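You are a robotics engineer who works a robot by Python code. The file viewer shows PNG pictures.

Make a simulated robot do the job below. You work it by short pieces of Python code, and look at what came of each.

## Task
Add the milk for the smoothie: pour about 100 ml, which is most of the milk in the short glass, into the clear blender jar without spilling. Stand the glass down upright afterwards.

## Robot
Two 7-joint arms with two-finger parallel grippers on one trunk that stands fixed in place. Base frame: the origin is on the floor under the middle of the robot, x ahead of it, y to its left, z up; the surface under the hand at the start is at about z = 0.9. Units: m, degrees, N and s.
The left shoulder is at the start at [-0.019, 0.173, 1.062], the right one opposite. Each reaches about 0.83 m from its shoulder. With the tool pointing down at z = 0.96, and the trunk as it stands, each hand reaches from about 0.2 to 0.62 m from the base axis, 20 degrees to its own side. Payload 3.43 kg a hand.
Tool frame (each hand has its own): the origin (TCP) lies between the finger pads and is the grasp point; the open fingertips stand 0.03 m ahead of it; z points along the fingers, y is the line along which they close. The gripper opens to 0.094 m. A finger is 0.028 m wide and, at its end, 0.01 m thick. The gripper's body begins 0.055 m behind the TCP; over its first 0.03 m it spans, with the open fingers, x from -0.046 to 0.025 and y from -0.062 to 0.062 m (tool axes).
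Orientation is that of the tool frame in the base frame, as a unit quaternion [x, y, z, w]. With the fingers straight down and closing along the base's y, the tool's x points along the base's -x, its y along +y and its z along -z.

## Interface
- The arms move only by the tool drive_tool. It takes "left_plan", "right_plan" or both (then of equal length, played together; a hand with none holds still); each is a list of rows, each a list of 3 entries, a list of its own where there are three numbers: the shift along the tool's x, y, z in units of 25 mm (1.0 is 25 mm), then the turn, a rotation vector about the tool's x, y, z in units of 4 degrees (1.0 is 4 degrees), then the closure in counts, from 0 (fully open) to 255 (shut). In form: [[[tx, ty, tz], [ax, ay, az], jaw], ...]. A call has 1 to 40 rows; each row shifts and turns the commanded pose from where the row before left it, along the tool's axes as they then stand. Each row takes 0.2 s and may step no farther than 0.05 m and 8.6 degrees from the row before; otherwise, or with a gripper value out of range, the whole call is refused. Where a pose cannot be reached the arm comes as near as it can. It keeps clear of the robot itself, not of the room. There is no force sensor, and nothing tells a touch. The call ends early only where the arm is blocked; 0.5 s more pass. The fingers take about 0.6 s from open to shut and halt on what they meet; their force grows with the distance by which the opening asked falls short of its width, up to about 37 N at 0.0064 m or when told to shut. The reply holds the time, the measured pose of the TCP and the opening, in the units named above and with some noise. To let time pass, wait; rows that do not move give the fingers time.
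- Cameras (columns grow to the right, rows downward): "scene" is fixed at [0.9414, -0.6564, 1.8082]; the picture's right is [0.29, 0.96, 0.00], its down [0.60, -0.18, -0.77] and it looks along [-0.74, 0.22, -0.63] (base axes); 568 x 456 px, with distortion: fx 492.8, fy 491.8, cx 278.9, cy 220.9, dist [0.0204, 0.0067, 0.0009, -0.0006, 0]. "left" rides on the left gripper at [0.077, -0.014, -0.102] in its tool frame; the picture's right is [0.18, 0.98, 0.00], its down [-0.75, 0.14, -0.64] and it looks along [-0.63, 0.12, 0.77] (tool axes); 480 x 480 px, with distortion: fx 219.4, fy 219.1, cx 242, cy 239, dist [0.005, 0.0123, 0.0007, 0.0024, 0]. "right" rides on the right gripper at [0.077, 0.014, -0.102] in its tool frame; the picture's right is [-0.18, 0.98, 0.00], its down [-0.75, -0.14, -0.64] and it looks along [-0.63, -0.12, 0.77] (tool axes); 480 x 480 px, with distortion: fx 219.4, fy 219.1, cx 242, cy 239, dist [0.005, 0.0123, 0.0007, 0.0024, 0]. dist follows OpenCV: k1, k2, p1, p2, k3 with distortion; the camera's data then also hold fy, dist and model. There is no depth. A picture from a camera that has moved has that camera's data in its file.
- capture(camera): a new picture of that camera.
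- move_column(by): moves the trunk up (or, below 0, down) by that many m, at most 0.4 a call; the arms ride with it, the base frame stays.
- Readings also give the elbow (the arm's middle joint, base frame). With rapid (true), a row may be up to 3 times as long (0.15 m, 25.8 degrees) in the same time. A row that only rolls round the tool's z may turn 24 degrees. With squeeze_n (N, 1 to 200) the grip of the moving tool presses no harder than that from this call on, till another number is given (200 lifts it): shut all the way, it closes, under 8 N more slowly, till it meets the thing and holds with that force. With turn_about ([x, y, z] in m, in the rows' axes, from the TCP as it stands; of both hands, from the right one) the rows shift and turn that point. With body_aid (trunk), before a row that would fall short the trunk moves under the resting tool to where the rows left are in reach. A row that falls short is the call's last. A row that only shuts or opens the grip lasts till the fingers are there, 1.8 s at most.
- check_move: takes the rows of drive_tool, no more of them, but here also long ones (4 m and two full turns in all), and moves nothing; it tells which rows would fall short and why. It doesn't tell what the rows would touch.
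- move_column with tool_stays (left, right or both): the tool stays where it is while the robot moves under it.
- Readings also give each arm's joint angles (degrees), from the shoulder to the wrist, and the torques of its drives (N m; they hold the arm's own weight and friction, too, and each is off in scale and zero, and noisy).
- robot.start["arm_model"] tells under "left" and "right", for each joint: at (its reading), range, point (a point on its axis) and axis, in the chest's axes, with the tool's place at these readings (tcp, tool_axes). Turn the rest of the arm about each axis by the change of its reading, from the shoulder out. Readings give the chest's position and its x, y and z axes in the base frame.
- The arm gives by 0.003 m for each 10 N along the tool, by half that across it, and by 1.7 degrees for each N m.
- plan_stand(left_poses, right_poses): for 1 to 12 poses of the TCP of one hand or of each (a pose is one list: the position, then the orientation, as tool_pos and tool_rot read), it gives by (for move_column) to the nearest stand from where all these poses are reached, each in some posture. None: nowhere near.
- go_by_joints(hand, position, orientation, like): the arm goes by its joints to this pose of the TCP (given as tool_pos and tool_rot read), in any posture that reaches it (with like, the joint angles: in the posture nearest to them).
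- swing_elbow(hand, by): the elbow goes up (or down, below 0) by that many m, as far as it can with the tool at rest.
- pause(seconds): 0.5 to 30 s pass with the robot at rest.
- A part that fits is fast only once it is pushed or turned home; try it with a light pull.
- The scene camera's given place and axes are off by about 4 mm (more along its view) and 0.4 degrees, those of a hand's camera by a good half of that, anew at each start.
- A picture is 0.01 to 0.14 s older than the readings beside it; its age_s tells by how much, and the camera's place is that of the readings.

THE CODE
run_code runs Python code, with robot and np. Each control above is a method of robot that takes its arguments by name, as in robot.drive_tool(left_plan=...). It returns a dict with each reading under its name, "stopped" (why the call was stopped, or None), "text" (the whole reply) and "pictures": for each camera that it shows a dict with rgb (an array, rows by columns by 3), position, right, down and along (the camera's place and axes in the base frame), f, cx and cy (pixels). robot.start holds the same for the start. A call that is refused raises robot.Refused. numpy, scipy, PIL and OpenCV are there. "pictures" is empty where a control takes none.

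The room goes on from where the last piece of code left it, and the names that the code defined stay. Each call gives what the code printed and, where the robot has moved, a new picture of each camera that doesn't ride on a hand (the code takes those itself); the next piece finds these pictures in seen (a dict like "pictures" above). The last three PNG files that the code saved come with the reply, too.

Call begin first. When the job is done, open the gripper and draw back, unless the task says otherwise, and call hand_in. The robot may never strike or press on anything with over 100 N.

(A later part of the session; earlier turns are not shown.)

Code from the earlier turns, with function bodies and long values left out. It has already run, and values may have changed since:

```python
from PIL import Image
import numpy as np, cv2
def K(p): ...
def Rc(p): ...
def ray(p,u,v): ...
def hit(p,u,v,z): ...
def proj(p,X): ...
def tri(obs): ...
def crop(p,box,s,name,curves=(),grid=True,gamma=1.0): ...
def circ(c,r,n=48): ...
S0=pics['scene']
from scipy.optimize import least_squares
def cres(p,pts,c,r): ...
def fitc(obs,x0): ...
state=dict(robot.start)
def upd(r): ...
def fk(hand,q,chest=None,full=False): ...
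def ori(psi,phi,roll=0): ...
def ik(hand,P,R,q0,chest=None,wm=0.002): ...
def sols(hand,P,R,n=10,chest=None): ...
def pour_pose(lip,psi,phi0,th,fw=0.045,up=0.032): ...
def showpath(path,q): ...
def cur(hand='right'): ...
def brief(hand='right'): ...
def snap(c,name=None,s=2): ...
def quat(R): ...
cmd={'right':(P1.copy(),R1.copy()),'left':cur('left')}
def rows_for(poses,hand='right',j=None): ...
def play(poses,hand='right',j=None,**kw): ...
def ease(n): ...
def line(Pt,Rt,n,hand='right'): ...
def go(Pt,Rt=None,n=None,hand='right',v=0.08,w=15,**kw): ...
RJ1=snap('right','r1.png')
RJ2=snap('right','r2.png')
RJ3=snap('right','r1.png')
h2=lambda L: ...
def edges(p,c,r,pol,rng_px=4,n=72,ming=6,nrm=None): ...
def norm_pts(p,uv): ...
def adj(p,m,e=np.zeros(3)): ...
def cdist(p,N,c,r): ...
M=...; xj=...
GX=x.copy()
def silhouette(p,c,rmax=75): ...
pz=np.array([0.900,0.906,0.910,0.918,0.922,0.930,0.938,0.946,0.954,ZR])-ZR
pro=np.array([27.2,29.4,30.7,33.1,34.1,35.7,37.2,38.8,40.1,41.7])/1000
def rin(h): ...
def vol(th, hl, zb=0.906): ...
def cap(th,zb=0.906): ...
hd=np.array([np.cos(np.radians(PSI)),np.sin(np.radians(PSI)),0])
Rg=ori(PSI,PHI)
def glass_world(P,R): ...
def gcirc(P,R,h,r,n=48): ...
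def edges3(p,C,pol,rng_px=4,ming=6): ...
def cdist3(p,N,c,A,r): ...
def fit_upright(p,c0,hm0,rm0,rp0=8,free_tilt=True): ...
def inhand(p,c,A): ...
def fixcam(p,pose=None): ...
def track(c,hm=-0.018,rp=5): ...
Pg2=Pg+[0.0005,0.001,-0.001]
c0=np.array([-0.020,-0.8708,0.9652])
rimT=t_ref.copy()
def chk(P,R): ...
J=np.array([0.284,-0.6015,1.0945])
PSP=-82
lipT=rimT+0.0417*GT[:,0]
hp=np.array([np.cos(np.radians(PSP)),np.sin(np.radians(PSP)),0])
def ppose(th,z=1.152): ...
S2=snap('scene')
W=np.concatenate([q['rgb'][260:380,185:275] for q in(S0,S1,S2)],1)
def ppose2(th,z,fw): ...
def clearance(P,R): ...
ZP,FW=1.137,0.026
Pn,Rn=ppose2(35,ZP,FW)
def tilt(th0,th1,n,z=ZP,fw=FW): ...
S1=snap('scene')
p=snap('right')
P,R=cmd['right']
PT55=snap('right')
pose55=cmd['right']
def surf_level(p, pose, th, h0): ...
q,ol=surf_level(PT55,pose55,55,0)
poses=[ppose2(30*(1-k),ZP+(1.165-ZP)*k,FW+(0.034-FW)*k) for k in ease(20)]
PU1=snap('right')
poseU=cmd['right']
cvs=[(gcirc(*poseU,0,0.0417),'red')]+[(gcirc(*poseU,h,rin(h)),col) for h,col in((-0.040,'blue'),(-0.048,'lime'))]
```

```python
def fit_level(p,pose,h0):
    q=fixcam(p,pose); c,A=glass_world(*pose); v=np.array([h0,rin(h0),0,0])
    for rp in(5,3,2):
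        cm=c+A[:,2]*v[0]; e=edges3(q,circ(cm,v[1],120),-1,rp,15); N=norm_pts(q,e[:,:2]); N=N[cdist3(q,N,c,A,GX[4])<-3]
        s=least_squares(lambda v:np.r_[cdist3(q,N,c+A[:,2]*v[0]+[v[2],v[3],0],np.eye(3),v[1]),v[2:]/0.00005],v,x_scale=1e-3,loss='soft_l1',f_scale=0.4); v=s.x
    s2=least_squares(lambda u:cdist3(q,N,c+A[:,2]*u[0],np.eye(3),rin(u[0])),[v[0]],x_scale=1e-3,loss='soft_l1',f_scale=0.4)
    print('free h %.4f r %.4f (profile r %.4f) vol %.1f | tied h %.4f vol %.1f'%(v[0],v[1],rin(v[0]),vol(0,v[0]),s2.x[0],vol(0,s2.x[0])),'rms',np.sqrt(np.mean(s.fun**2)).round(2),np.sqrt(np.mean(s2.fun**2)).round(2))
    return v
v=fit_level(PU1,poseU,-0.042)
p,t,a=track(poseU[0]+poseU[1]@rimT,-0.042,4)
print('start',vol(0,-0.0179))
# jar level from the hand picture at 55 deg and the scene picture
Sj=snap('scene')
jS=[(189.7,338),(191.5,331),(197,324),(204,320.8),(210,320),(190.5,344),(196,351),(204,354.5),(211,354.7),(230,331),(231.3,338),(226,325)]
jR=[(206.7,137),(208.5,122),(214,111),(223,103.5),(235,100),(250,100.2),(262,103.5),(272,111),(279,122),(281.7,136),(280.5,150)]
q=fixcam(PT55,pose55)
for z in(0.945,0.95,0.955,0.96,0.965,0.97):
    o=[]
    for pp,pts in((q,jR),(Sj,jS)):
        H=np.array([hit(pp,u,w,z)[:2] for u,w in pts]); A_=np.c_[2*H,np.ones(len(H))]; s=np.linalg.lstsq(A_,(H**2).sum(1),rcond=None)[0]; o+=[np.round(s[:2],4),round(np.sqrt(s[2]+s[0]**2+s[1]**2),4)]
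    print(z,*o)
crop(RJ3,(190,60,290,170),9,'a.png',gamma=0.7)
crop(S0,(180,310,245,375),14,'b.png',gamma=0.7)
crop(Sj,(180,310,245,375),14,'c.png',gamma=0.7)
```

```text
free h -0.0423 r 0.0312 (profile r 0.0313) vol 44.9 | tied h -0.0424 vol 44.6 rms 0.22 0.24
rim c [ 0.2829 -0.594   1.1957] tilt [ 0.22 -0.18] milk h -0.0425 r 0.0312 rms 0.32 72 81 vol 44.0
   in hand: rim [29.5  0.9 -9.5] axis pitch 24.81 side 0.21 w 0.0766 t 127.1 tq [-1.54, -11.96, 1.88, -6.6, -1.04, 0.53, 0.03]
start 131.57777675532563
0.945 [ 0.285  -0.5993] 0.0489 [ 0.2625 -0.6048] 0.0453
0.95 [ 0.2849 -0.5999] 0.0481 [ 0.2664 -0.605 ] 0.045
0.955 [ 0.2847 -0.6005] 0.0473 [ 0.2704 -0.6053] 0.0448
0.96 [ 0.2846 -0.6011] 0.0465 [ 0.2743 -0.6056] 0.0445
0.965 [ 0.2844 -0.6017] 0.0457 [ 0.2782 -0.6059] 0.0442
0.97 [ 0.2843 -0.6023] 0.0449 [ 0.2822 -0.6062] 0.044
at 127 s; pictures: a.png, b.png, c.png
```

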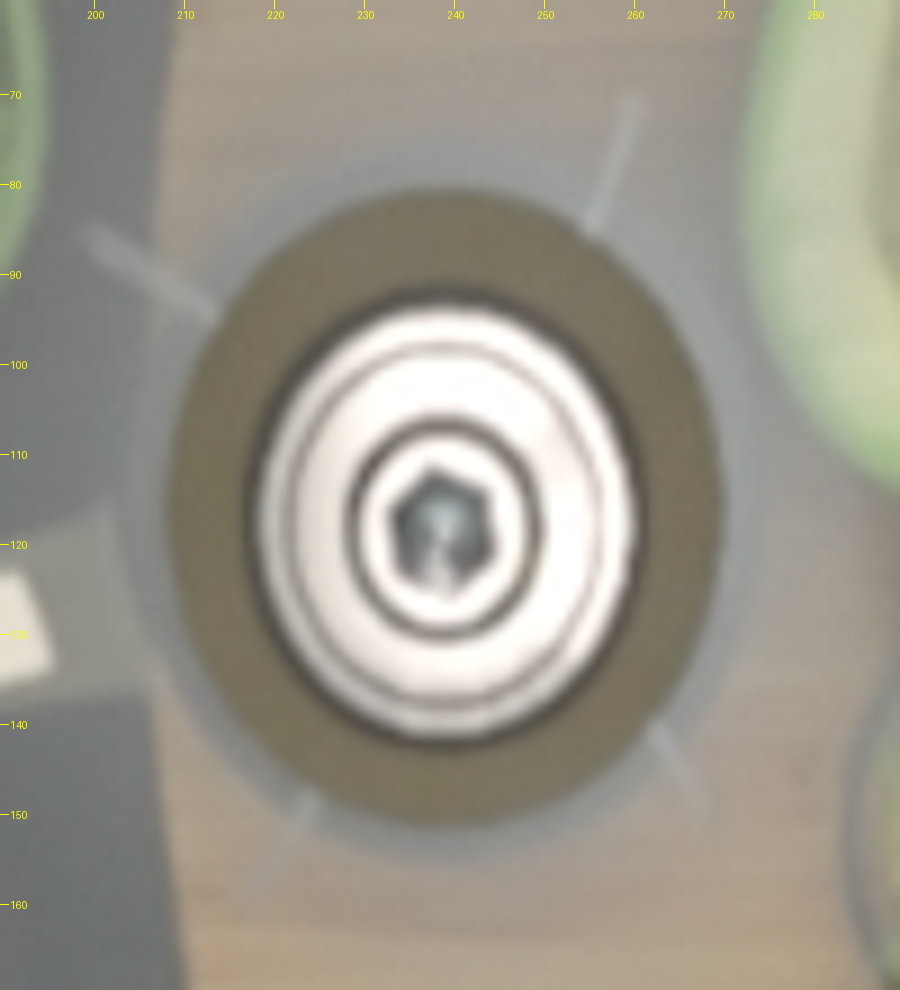

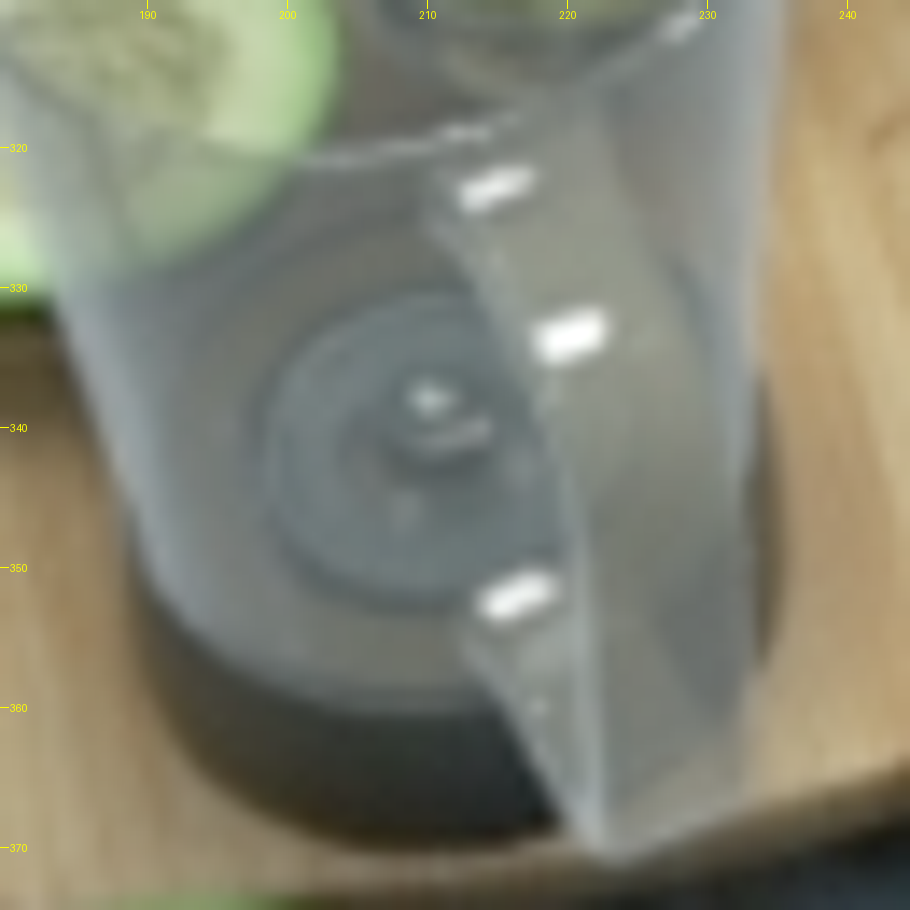

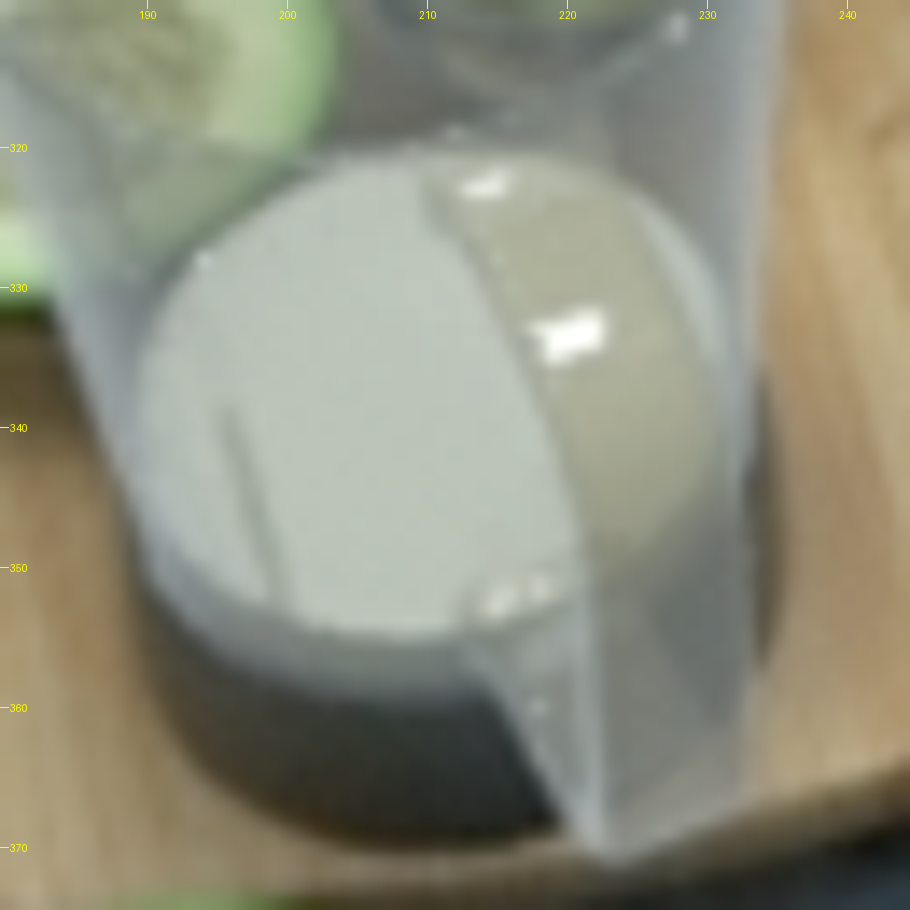

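```python
FW=0.028
down=[ppose2(45*k,1.165+(ZP-1.165)*min(1,k*1.3),0.034+(FW-0.034)*k) for k in ease(28)]
print([clearance(P,R)[:2] for P,R in down[::4]],clearance(*ppose2(60.3,ZP,FW)))
play(down)
tilt(45,60.3,13,ZP,FW)
S1=snap('scene'); crop(S1,(150,230,280,380),6,'c.png')
r=upd(robot.pause(seconds=4)); PT60=snap('right'); pose60=cmd['right']; brief()
tilt(60.3,30,16,ZP,FW)
r=upd(robot.pause(seconds=2))
play([ppose2(30*(1-k),ZP+(1.160-ZP)*k,FW+(0.036-FW)*k) for k in ease(20)]); r=upd(robot.pause(seconds=4)); brief()
PU2=snap('right'); poseU2=cmd['right']
v=fit_level(PU2,poseU2,-0.0465); print('poured',131.6-vol(0,v[0]))
crop(fixcam(PT60,pose60),(120,40,360,290),4,'a.png',curves=[(gcirc(*pose60,0,0.0417),'red')])
crop(fixcam(PU2),(140,110,340,290),5,'b.png',curves=[(gcirc(*poseU2,0,0.0417),'red'),(gcirc(*poseU2,v[0],v[1]),'blue')])
```

```text
[(np.float64(0.0431), np.float64(0.0455)), (np.float64(0.0398), np.float64(0.0418)), (np.float64(0.0343), np.float64(0.0341)), (np.float64(0.0268), np.float64(0.0243)), (np.float64(0.0186), np.float64(0.0145)), (np.float64(0.0144), np.float64(0.0097)), (np.float64(0.0138), np.float64(0.0095))] (np.float64(0.0146), np.float64(0.0115), array([ 0.004, -0.028,  0.018]), array([-0.005,  0.035, -0.002]))
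  err mm [ 0.3 -0.4 -0.9] deg [-0.01  0.01 -0.01]
  err mm [-1.2  0.5  0.9] deg [ 0.08 -0.07 -0.04]
t 140.5 P [ 0.2806 -0.58    1.1378] psi -81.9 phi 85.4 yz -0.08 w 0.0765 q [59.6, 13.0, 21.8, 63.2, -20.6, 84.9, -139.6] elb [0.0643, -0.3574, 1.3153] stop None
  err mm [-1.1  0.4 -0.5] deg [ 0.01 -0.05 -0.07]
  err mm [-0.5  0.4  0.9] deg [ 0.29  0.19 -0.03]
t 154.3 P [ 0.283  -0.592   1.1614] psi -82.0 phi 25.3 yz 0.15 w 0.0765 q [57.6, -5.5, 25.9, 111.4, -95.5, 49.1, -71.5] elb [0.0148, -0.2756, 1.3669] stop None
free h -0.0465 r 0.0296 (profile r 0.0303) vol 32.2 | tied h -0.0474 vol 29.7 rms 0.26 0.44
poured 99.39672784010816
at 154 s; pictures: scene, c.png, a.png, b.png
```

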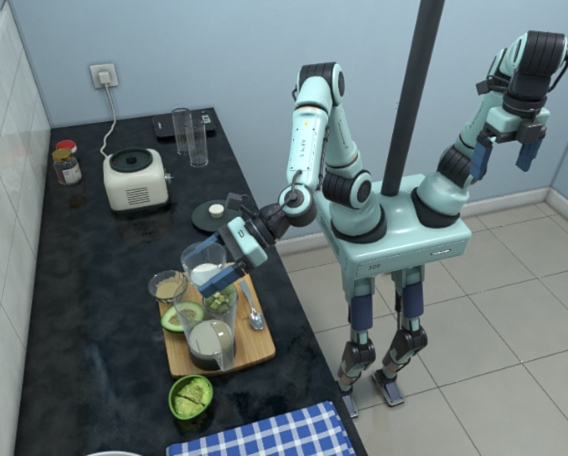

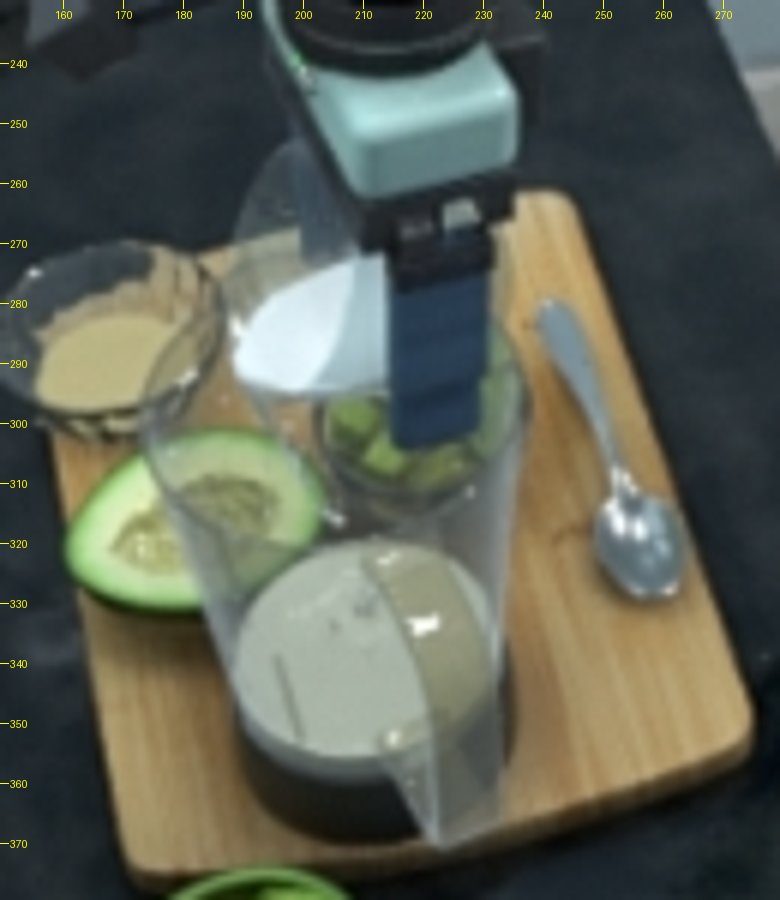

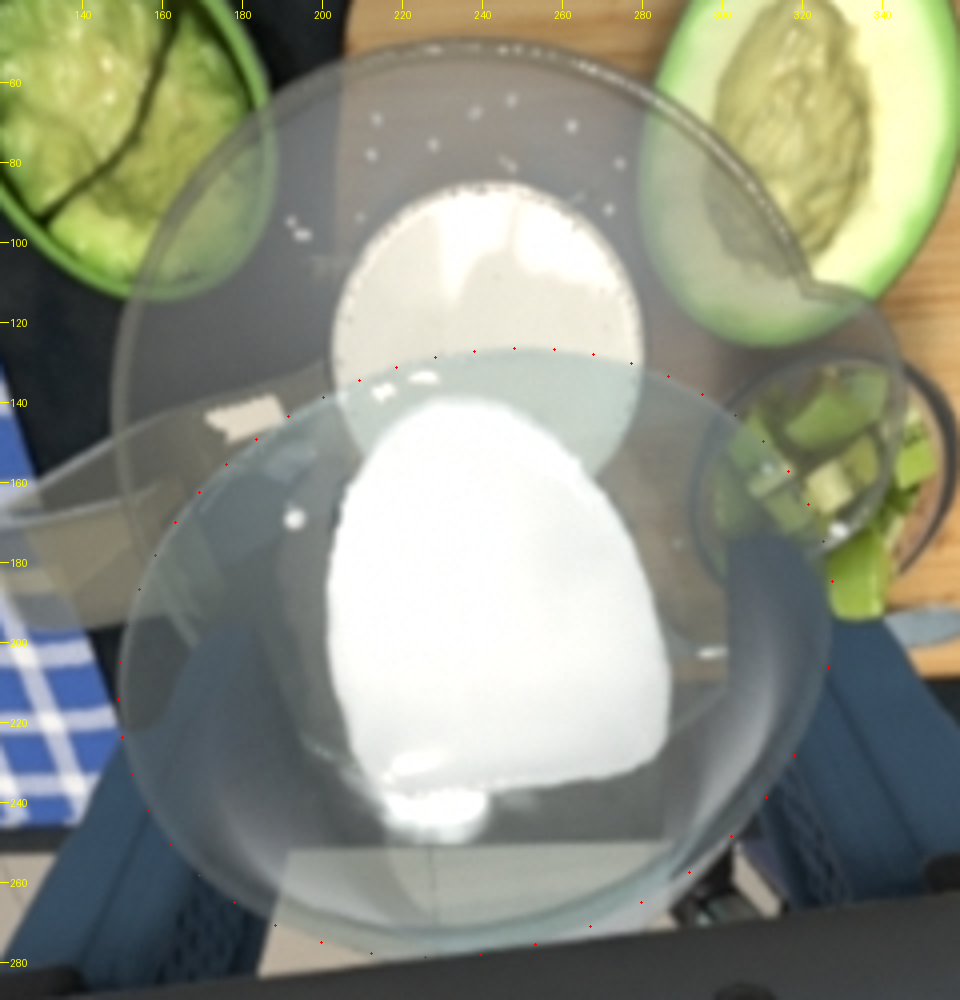

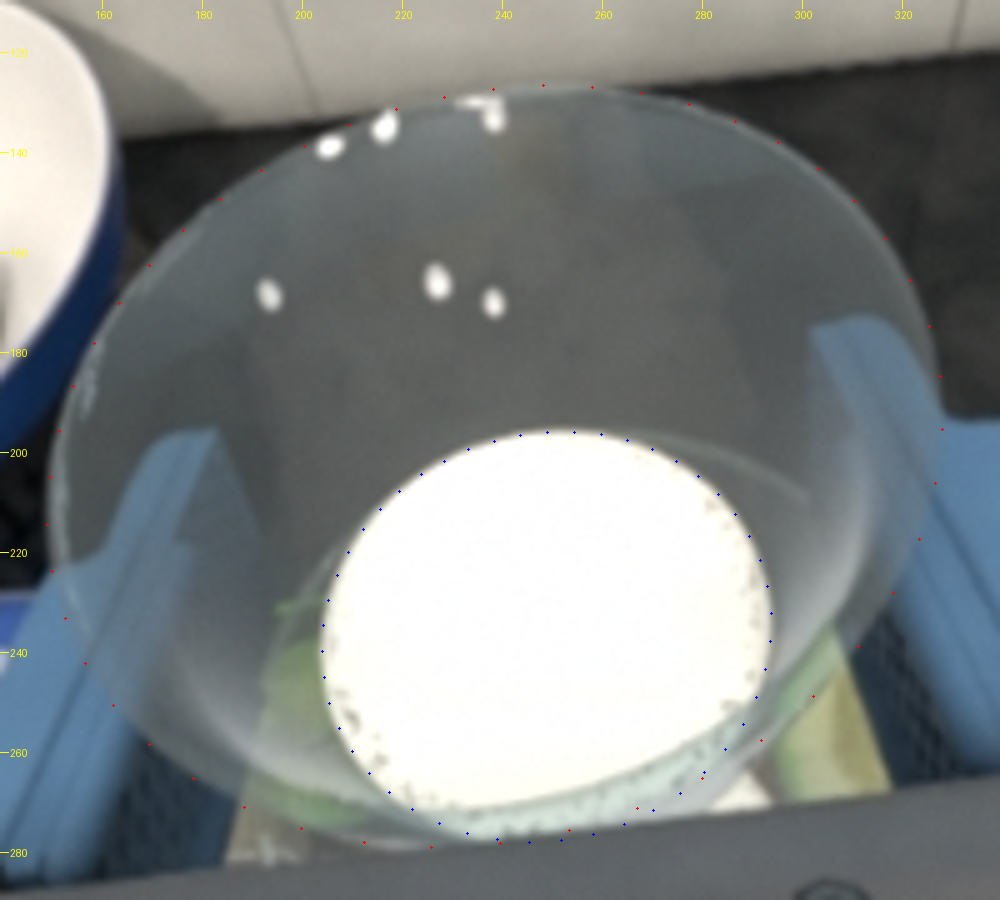

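```python
r=upd(robot.pause(seconds=10))
p=snap('right'); crop(p,(140,110,340,290),3,'b.png')
P,R=cmd['right']; go(P+[0,0,0.02],R,n=6)
for P,R in(([0.11,-0.68,1.18],ori(-98,25)),([0.04,-0.76,1.13],ori(-105,25)),([-0.005,-0.82,1.05],ori(-105,25)),(Pg2+[0,0,0.02],Rg)):
    chk(P,R); go(P,R,v=0.04)
P,R=cmd['right']; p,t,a=track(P+R@rimT,-0.047,4)
crop(p,(0,0,480,480),2,'a.png',grid=False)
```

```text
err mm [-0.1 -0.2 -0.5] deg [ 0.29  0.19 -0.03]
t 166.1 P [ 0.2835 -0.5923  1.1795] psi -82.0 phi 25.3 yz 0.15 w 0.0765 q [57.0, -6.8, 25.7, 109.1, -91.8, 49.0, -76.2] elb [0.0111, -0.2733, 1.3665] stop None
every row is in reach
  err mm [ 0.4 -0.3 -0.4] deg [ 0.06  0.07 -0.02]
t 171.4 P [ 0.1104 -0.6803  1.1796] psi 262.0 phi 25.0 yz 0.08 w 0.0765 q [70.0, -11.9, 9.5, 110.3, -90.5, 34.5, -76.8] elb [-0.0033, -0.2498, 1.3784] stop None
every row is in reach
  err mm [-0.5 -0.3  0.3] deg [0.11 0.14 0.27]
t 174.8 P [ 0.0395 -0.7603  1.1303] psi 255.3 phi 25.1 yz 0.16 w 0.0765 q [75.2, 1.2, 1.6, 101.2, -99.7, 28.3, -67.1] elb [0.0122, -0.3186, 1.3482] stop None
every row is in reach
  err mm [ 0.1 -2.1 -0.6] deg [0.11 0.14 0.27]
t 177.9 P [-0.0049 -0.8221  1.0494] psi 255.3 phi 25.1 yz 0.16 w 0.0765 q [80.9, 16.0, -1.7, 93.3, -121.8, 22.5, -44.9] elb [0.0162, -0.3918, 1.2989] stop None
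every row is in reach
  err mm [-0.  -0.3 -1.7] deg [-0.24 -0.1  -0.31]
t 181.2 P [-0.0186 -0.8673  0.9513] psi 259.7 phi 24.8 yz -0.14 w 0.0765 q [89.9, 32.6, 5.8, 83.1, -147.1, 23.9, -25.2] elb [-0.0022, -0.452, 1.229] stop None
rim c [-0.0202 -0.8707  0.9836] tilt [-0.34 -0.3 ] milk h -0.0478 r 0.0299 rms 0.32 68 80 vol 28.5
   in hand: rim [29.4  0.9 -9.3] axis pitch 25.28 side 0.35 w 0.0765 t 181.2 tq [1.23, -19.69, -0.01, -6.49, -0.32, 1.36, 0.02]
at 181 s; pictures: scene, b.png, a.png
```

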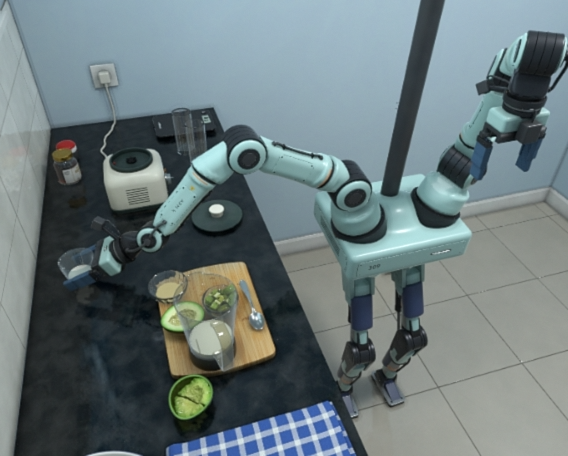

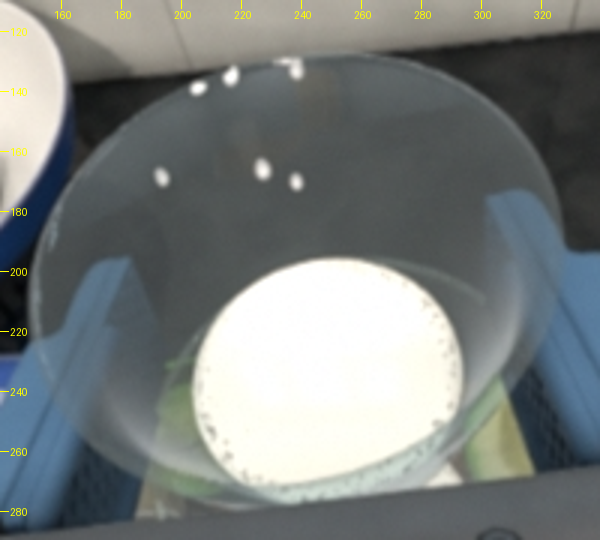

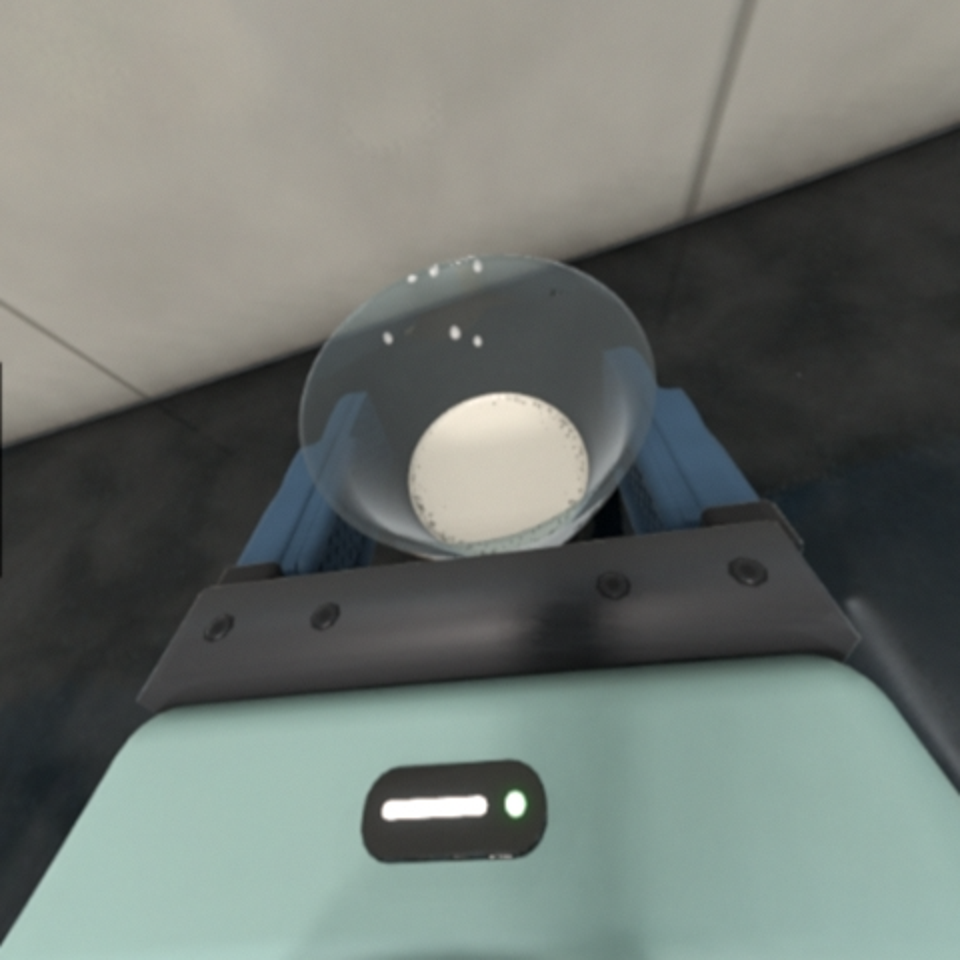

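```python
go(Pg2+[0,0,0.003],Rg,n=8)
go(Pg2+[0,0,-0.0005],Rg,n=6); print(state['right_joint torques'])
play([cmd['right']]*4,j=0); brief()
p,t,a=track(c0,-0.047,4)
assert state['right_gripper_width']>0.092
go(Pg2-0.04*hd+[0,0,0.01],Rg,v=0.03)
go(Pg2-0.09*hd+[0,0,0.05],Rg,v=0.04)
p=snap('right','r.png')
```

```text
err mm [-1.7 -1.2 -1. ] deg [-0.21 -0.2  -0.15]
t 183.2 P [-0.0203 -0.8682  0.935 ] psi 259.8 phi 24.8 yz -0.23 w 0.0765 q [90.4, 34.9, 6.6, 82.4, -149.0, 25.5, -23.8] elb [-0.0057, -0.458, 1.217] stop None
  err mm [-2.  -1.2  0.2] deg [-0.2  -0.11 -0.02]
t 184.5 P [-0.0206 -0.8682  0.9327] psi 260.0 phi 24.8 yz -0.15 w 0.0765 q [90.3, 35.2, 6.7, 82.5, -149.2, 25.9, -23.6] elb [-0.0042, -0.4594, 1.2172] stop None
[0.89, -18.82, 0.06, -5.76, -0.28, 1.19, 0.06]
  err mm [-0.7  0.7  0.3] deg [-0.31 -0.08 -0.13]
t 185.7 P [-0.0193 -0.8663  0.9328] psi 259.9 phi 24.7 yz -0.13 w 0.094 q [90.3, 35.3, 6.7, 82.5, -149.3, 26.0, -23.6] elb [-0.0046, -0.4571, 1.2146] stop None
rim c [-0.0198 -0.8705  0.9641] tilt [-0.43  0.  ] milk h -0.0479 r 0.0299 rms 0.27 82 82 vol 28.3
   in hand: rim [ 30.2   0.6 -10. ] axis pitch 25.42 side 0.07 w 0.094 t 185.7 tq [0.98, -19.51, 0.11, -5.46, -0.24, 1.13, 0.01]
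  err mm [-1.5  0.8 -0. ] deg [-0.14 -0.19  0.02]
t 187.5 P [-0.0131 -0.8268  0.943 ] psi 260.0 phi 24.9 yz -0.21 w 0.094 q [92.5, 29.0, 10.6, 94.3, -151.4, 31.7, -21.5] elb [-0.0095, -0.4404, 1.2447] stop None
  err mm [-2.2  0.4 -0.9] deg [-0.2  -0.11 -0.02]
t 189.7 P [-0.0051 -0.7779  0.9821] psi 260.0 phi 24.8 yz -0.15 w 0.094 q [92.2, 17.9, 10.9, 107.5, -150.4, 33.9, -19.9] elb [-0.0032, -0.3977, 1.2929] stop None
at 190 s; pictures: scene, r.png
```

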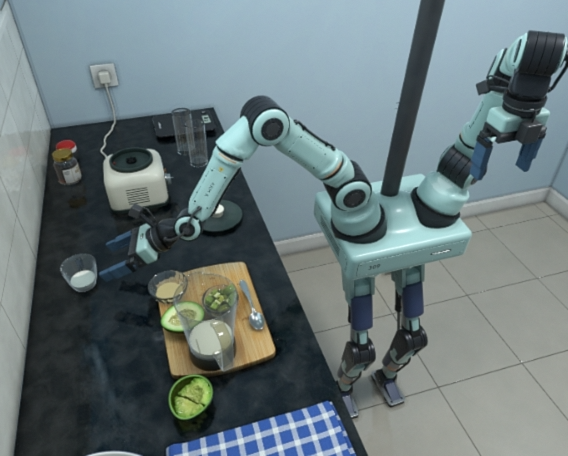

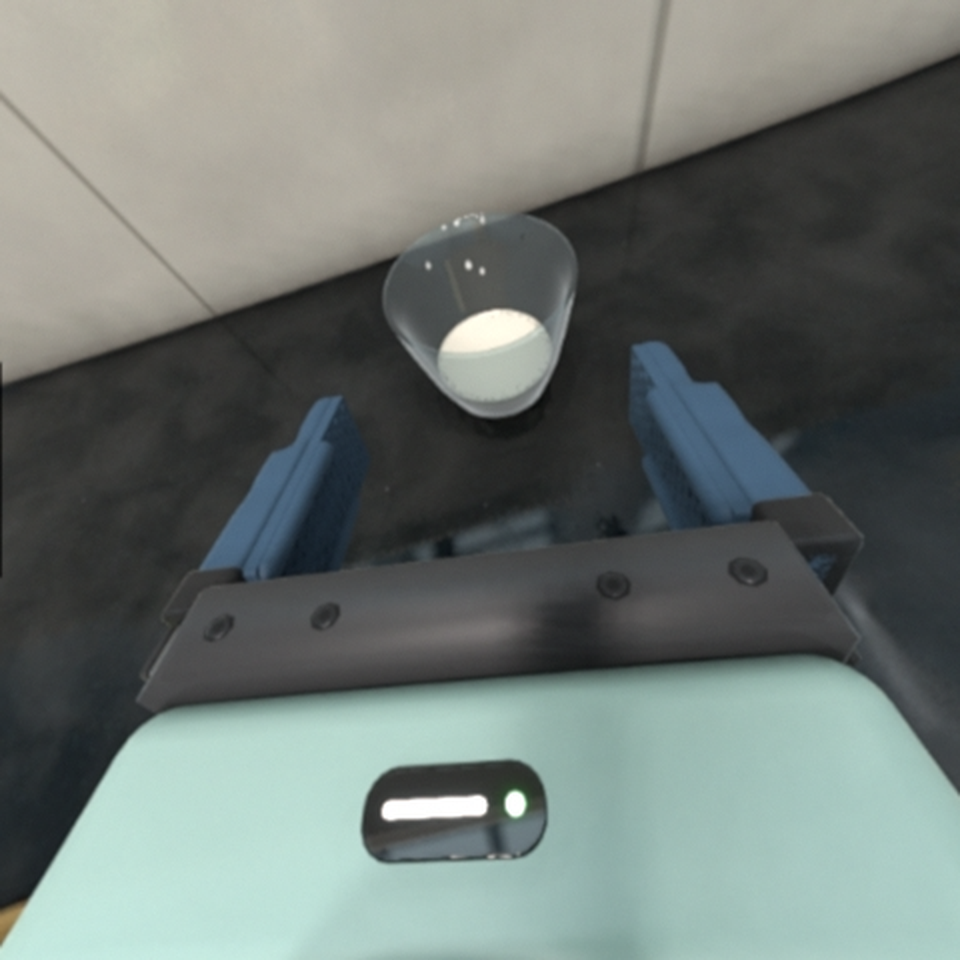

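```python
go([0.02,-0.74,1.12],ori(-103,28))
go([0.11,-0.68,1.20],ori(-95,30))
go([0.27,-0.56,1.20],ori(-82,30))
RF1=snap('right')
go([0.27,-0.54,1.20],ori(-80,55))
RF2=snap('right')
go([0.272,-0.55,1.18],ori(-80,80))
RF3=snap('right')
W=np.concatenate([q['rgb'][70:290,130:430] for q in(RJ2,RF2)],0); Image.fromarray(W).resize((W.shape[1]*3,W.shape[0]*3),Image.BICUBIC).save('a.png')
W=np.concatenate([q['rgb'][0:240,110:430] for q in(RJ3,RF3)],0); Image.fromarray(W).resize((W.shape[1]*3,W.shape[0]*3),Image.BICUBIC).save('b.png')
# jar milk surface and jar floor
def jfit(obs,z0,r0,pol):
    v=np.array([z0,r0])
    for rp in(4,2.5,2):
        Ns=[]
        for q in obs:
            e=edges3(q,circ([xj[0],xj[1],v[0]],v[1],90),pol,rp,4); Ns.append(norm_pts(q,e[:,:2]))
        s=least_squares(lambda u:np.concatenate([cdist(q,N,np.array([xj[0],xj[1],u[0]]),u[1]) for q,N in zip(obs,Ns)]),v,x_scale=1e-3,loss='soft_l1',f_scale=0.4); v=s.x
    return np.round(v,4)
print('milk',jfit([adj(p,M) for p in(RF1,RF2,RF3)],0.97,0.045,-1))
print('floor',jfit([adj(p,M) for p in(RJ1,RJ2,RJ3)],0.953,0.04,1))
```

```text
err mm [ 0.   0.1 -0.8] deg [-0.12 -0.09  0.37]
t 192.2 P [ 0.02   -0.7399  1.1192] psi 257.4 phi 27.9 yz -0.12 w 0.094 q [84.2, -2.4, 6.4, 106.9, -102.0, 21.6, -65.1] elb [0.0093, -0.3032, 1.3563] stop None
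  err mm [-2.3 -1.  -0.8] deg [-0.14 -0.18  0.15]
t 194.7 P [ 0.1077 -0.681   1.1992] psi 265.1 phi 29.9 yz -0.19 w 0.094 q [77.2, -14.0, 12.8, 105.5, -68.8, 28.5, -99.6] elb [-0.0, -0.2401, 1.3777] stop None
  err mm [-2.1 -0.6 -1.3] deg [0.21 0.1  0.1 ]
t 197.6 P [ 0.2679 -0.5606  1.1987] psi -81.9 phi 30.2 yz 0.07 w 0.094 q [69.8, -15.3, 36.1, 109.9, -74.6, 44.5, -88.5] elb [0.0033, -0.2229, 1.3813] stop None
  err mm [-2.3 -1.5  0.1] deg [0.06 0.02 0.03]
t 200.1 P [ 0.2677 -0.5415  1.2001] psi -80.0 phi 55.1 yz 0.01 w 0.094 q [59.7, -10.5, 26.6, 93.0, -38.8, 59.8, -123.6] elb [0.0011, -0.2547, 1.375] stop None
  err mm [-2.  -1.6 -0.8] deg [-0.03  0.15  0.17]
t 202.4 P [ 0.27   -0.5516  1.1792] psi -79.8 phi 80.0 yz 0.16 w 0.094 q [58.8, 4.0, 22.7, 70.4, -21.8, 83.0, -138.9] elb [0.0354, -0.3213, 1.3452] stop None
milk [0.9667 0.045 ]
floor [0.9585 0.0419]
at 202 s; pictures: scene, a.png, b.png
```

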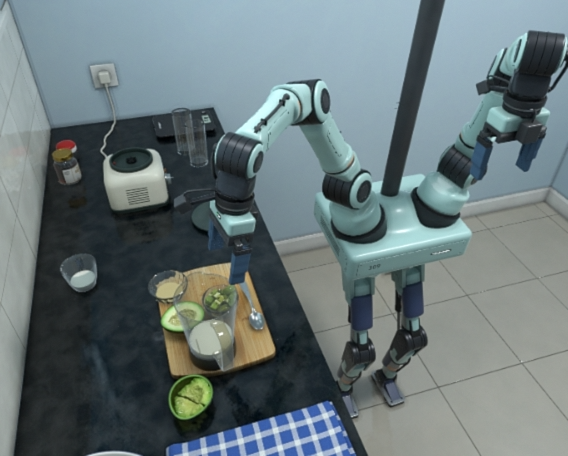

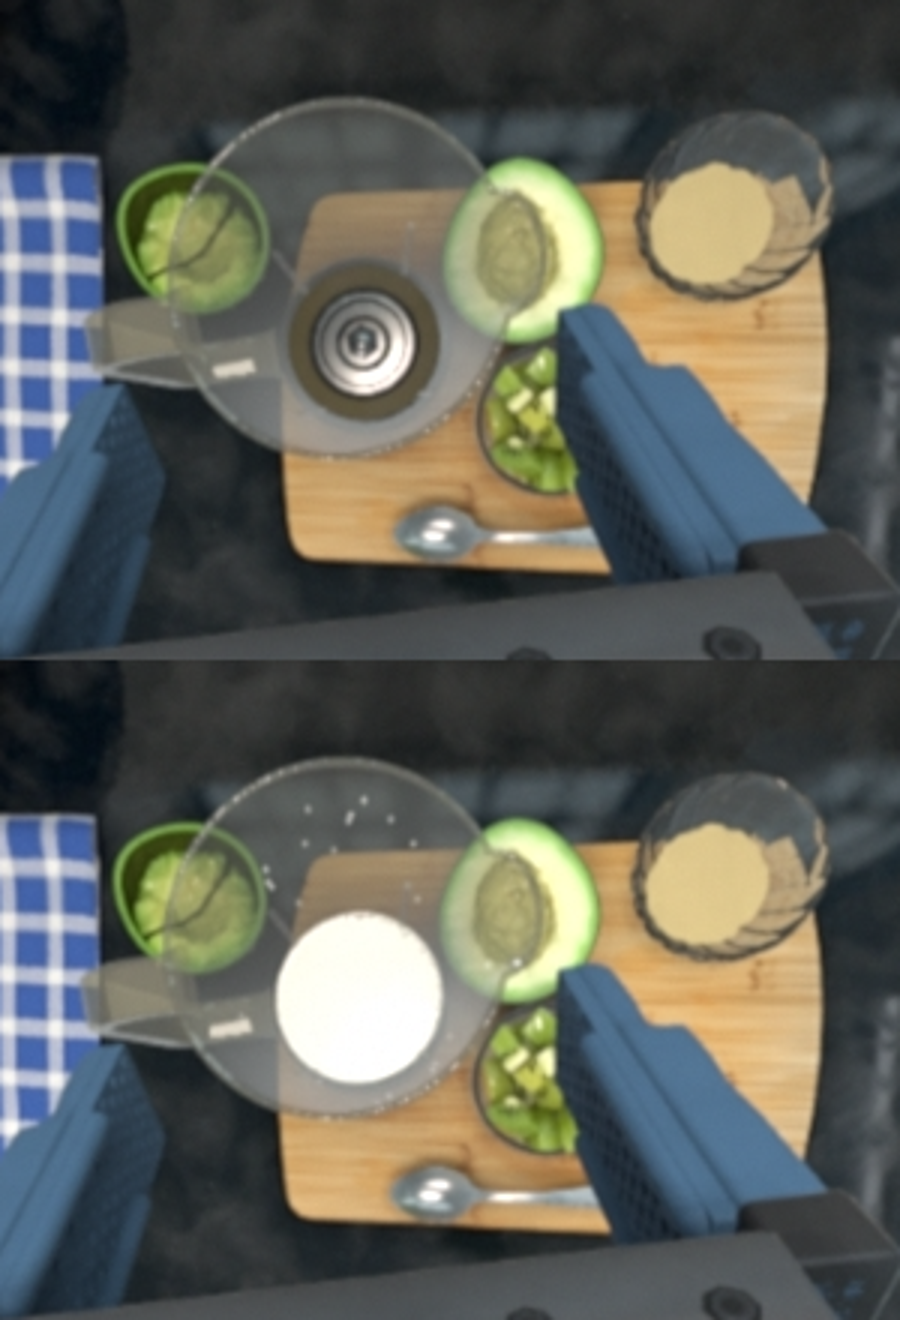

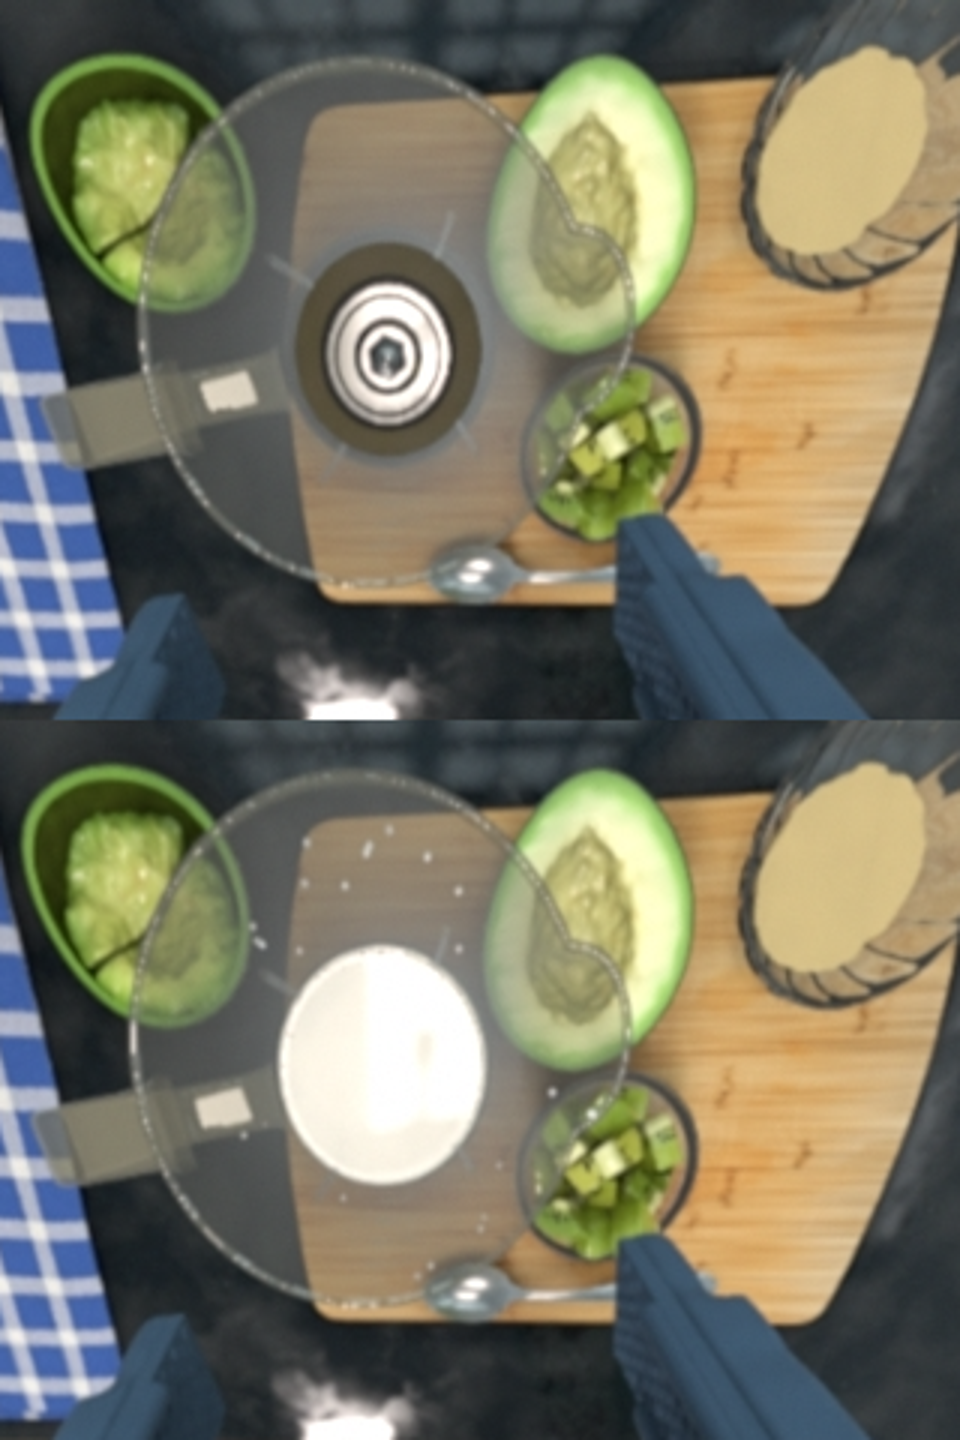

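```python
go([0.24,-0.50,1.24],ori(-82,65))
go([0.08,-0.50,1.28],ori(-100,65))
r=upd(robot.pause(seconds=2))
SF=snap('scene')
# level of the milk surface against the steel floor disc, both on the jar's axis
def zc(p,z0,r0,pol,ming):
    v=np.array([0.284,-0.605,r0])
    for rp in(3,2,1.5):
        g=edges(p,np.array([v[0],v[1],z0]),v[2],pol,rp,72,ming); g=g[(g[:,0]<212)|((g[:,1]>328)&(g[:,1]<348)&(g[:,0]>228))|((g[:,1]<332)&(g[:,0]<214))]
        N=norm_pts(p,g[:,:2]); s=least_squares(lambda u:cdist(p,N,np.array([u[0],u[1],z0]),u[2]),v,x_scale=1e-3,loss='soft_l1',f_scale=0.3); v=s.x
    o=p['position']; k=(0.2843-o[0])/(v[0]-o[0]); return o[2]+k*(z0-o[2]),v[2]*k
zm,rm_=zc(SF,0.974,0.044,-1,6); zf,rf=zc(S0,0.957,0.027,-1,2)
print('milk',zm,rm_,'floor disc',zf,rf,'ml approx',np.pi*((rm_+0.042)/2)**2*(zm-zf)*1e6)
W=np.concatenate([q['rgb'][130:456,30:330] for q in(S0,SF)],1); Image.fromarray(W).resize((W.shape[1]*3,W.shape[0]*3),Image.BICUBIC).save('a.png')
```

```text
err mm [-2.4 -0.4 -0.4] deg [0.11 0.14 0.11]
t 204.1 P [ 0.2376 -0.5004  1.2396] psi -81.9 phi 65.1 yz 0.13 w 0.094 q [60.4, -14.7, 25.9, 86.4, -25.9, 74.8, -132.5] elb [-0.0105, -0.2333, 1.3809] stop None
  err mm [-3.1 -0.9 -0.2] deg [ 0.05 -0.34  0.27]
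t 206.8 P [ 0.0769 -0.5009  1.2798] psi 260.3 phi 65.1 yz -0.32 w 0.094 q [62.3, -29.6, 5.8, 91.2, -20.7, 80.1, -139.2] elb [-0.0561, -0.1651, 1.3825] stop None
milk 0.9735022087782046 0.04453011417343031 floor disc 0.9582497315062554 0.02751535418054591 ml approx 89.694295151456
at 209 s; pictures: scene, a.png
```

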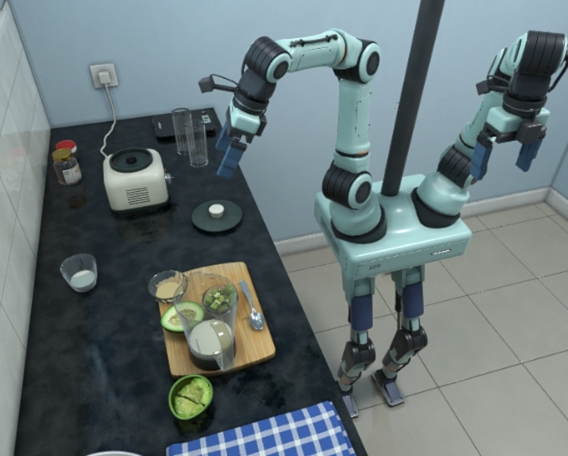

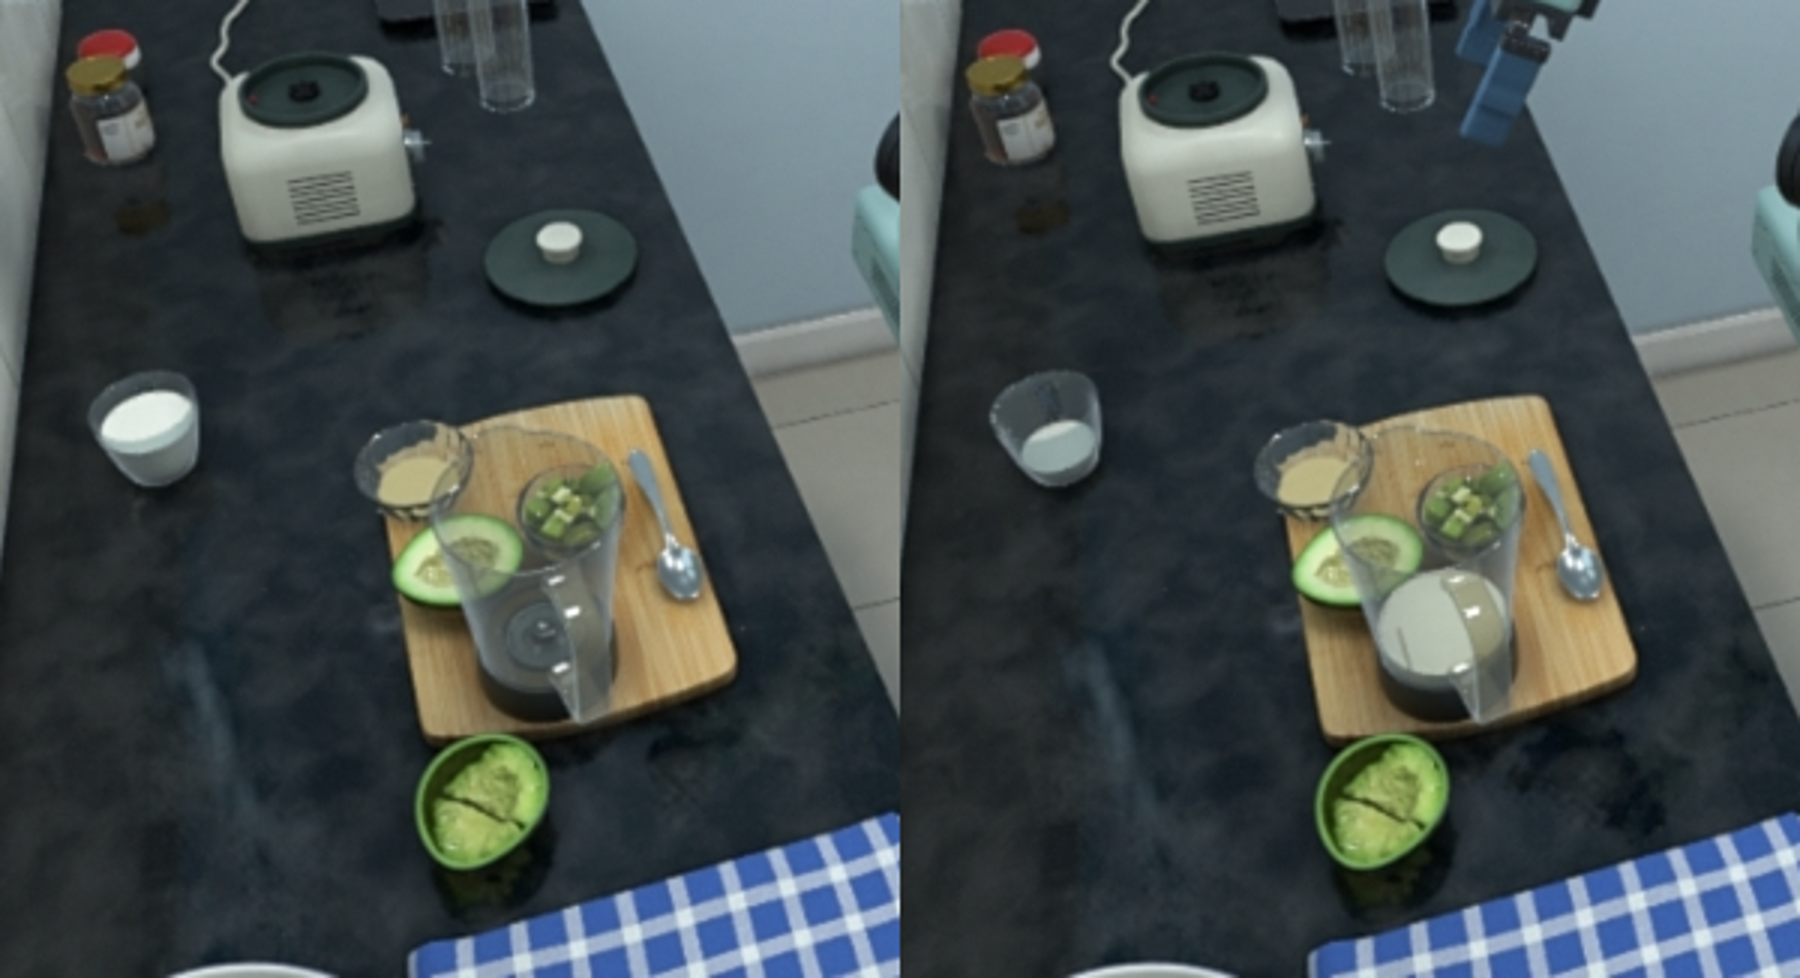

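Request:
hand_in()

```text
Handed in.
```

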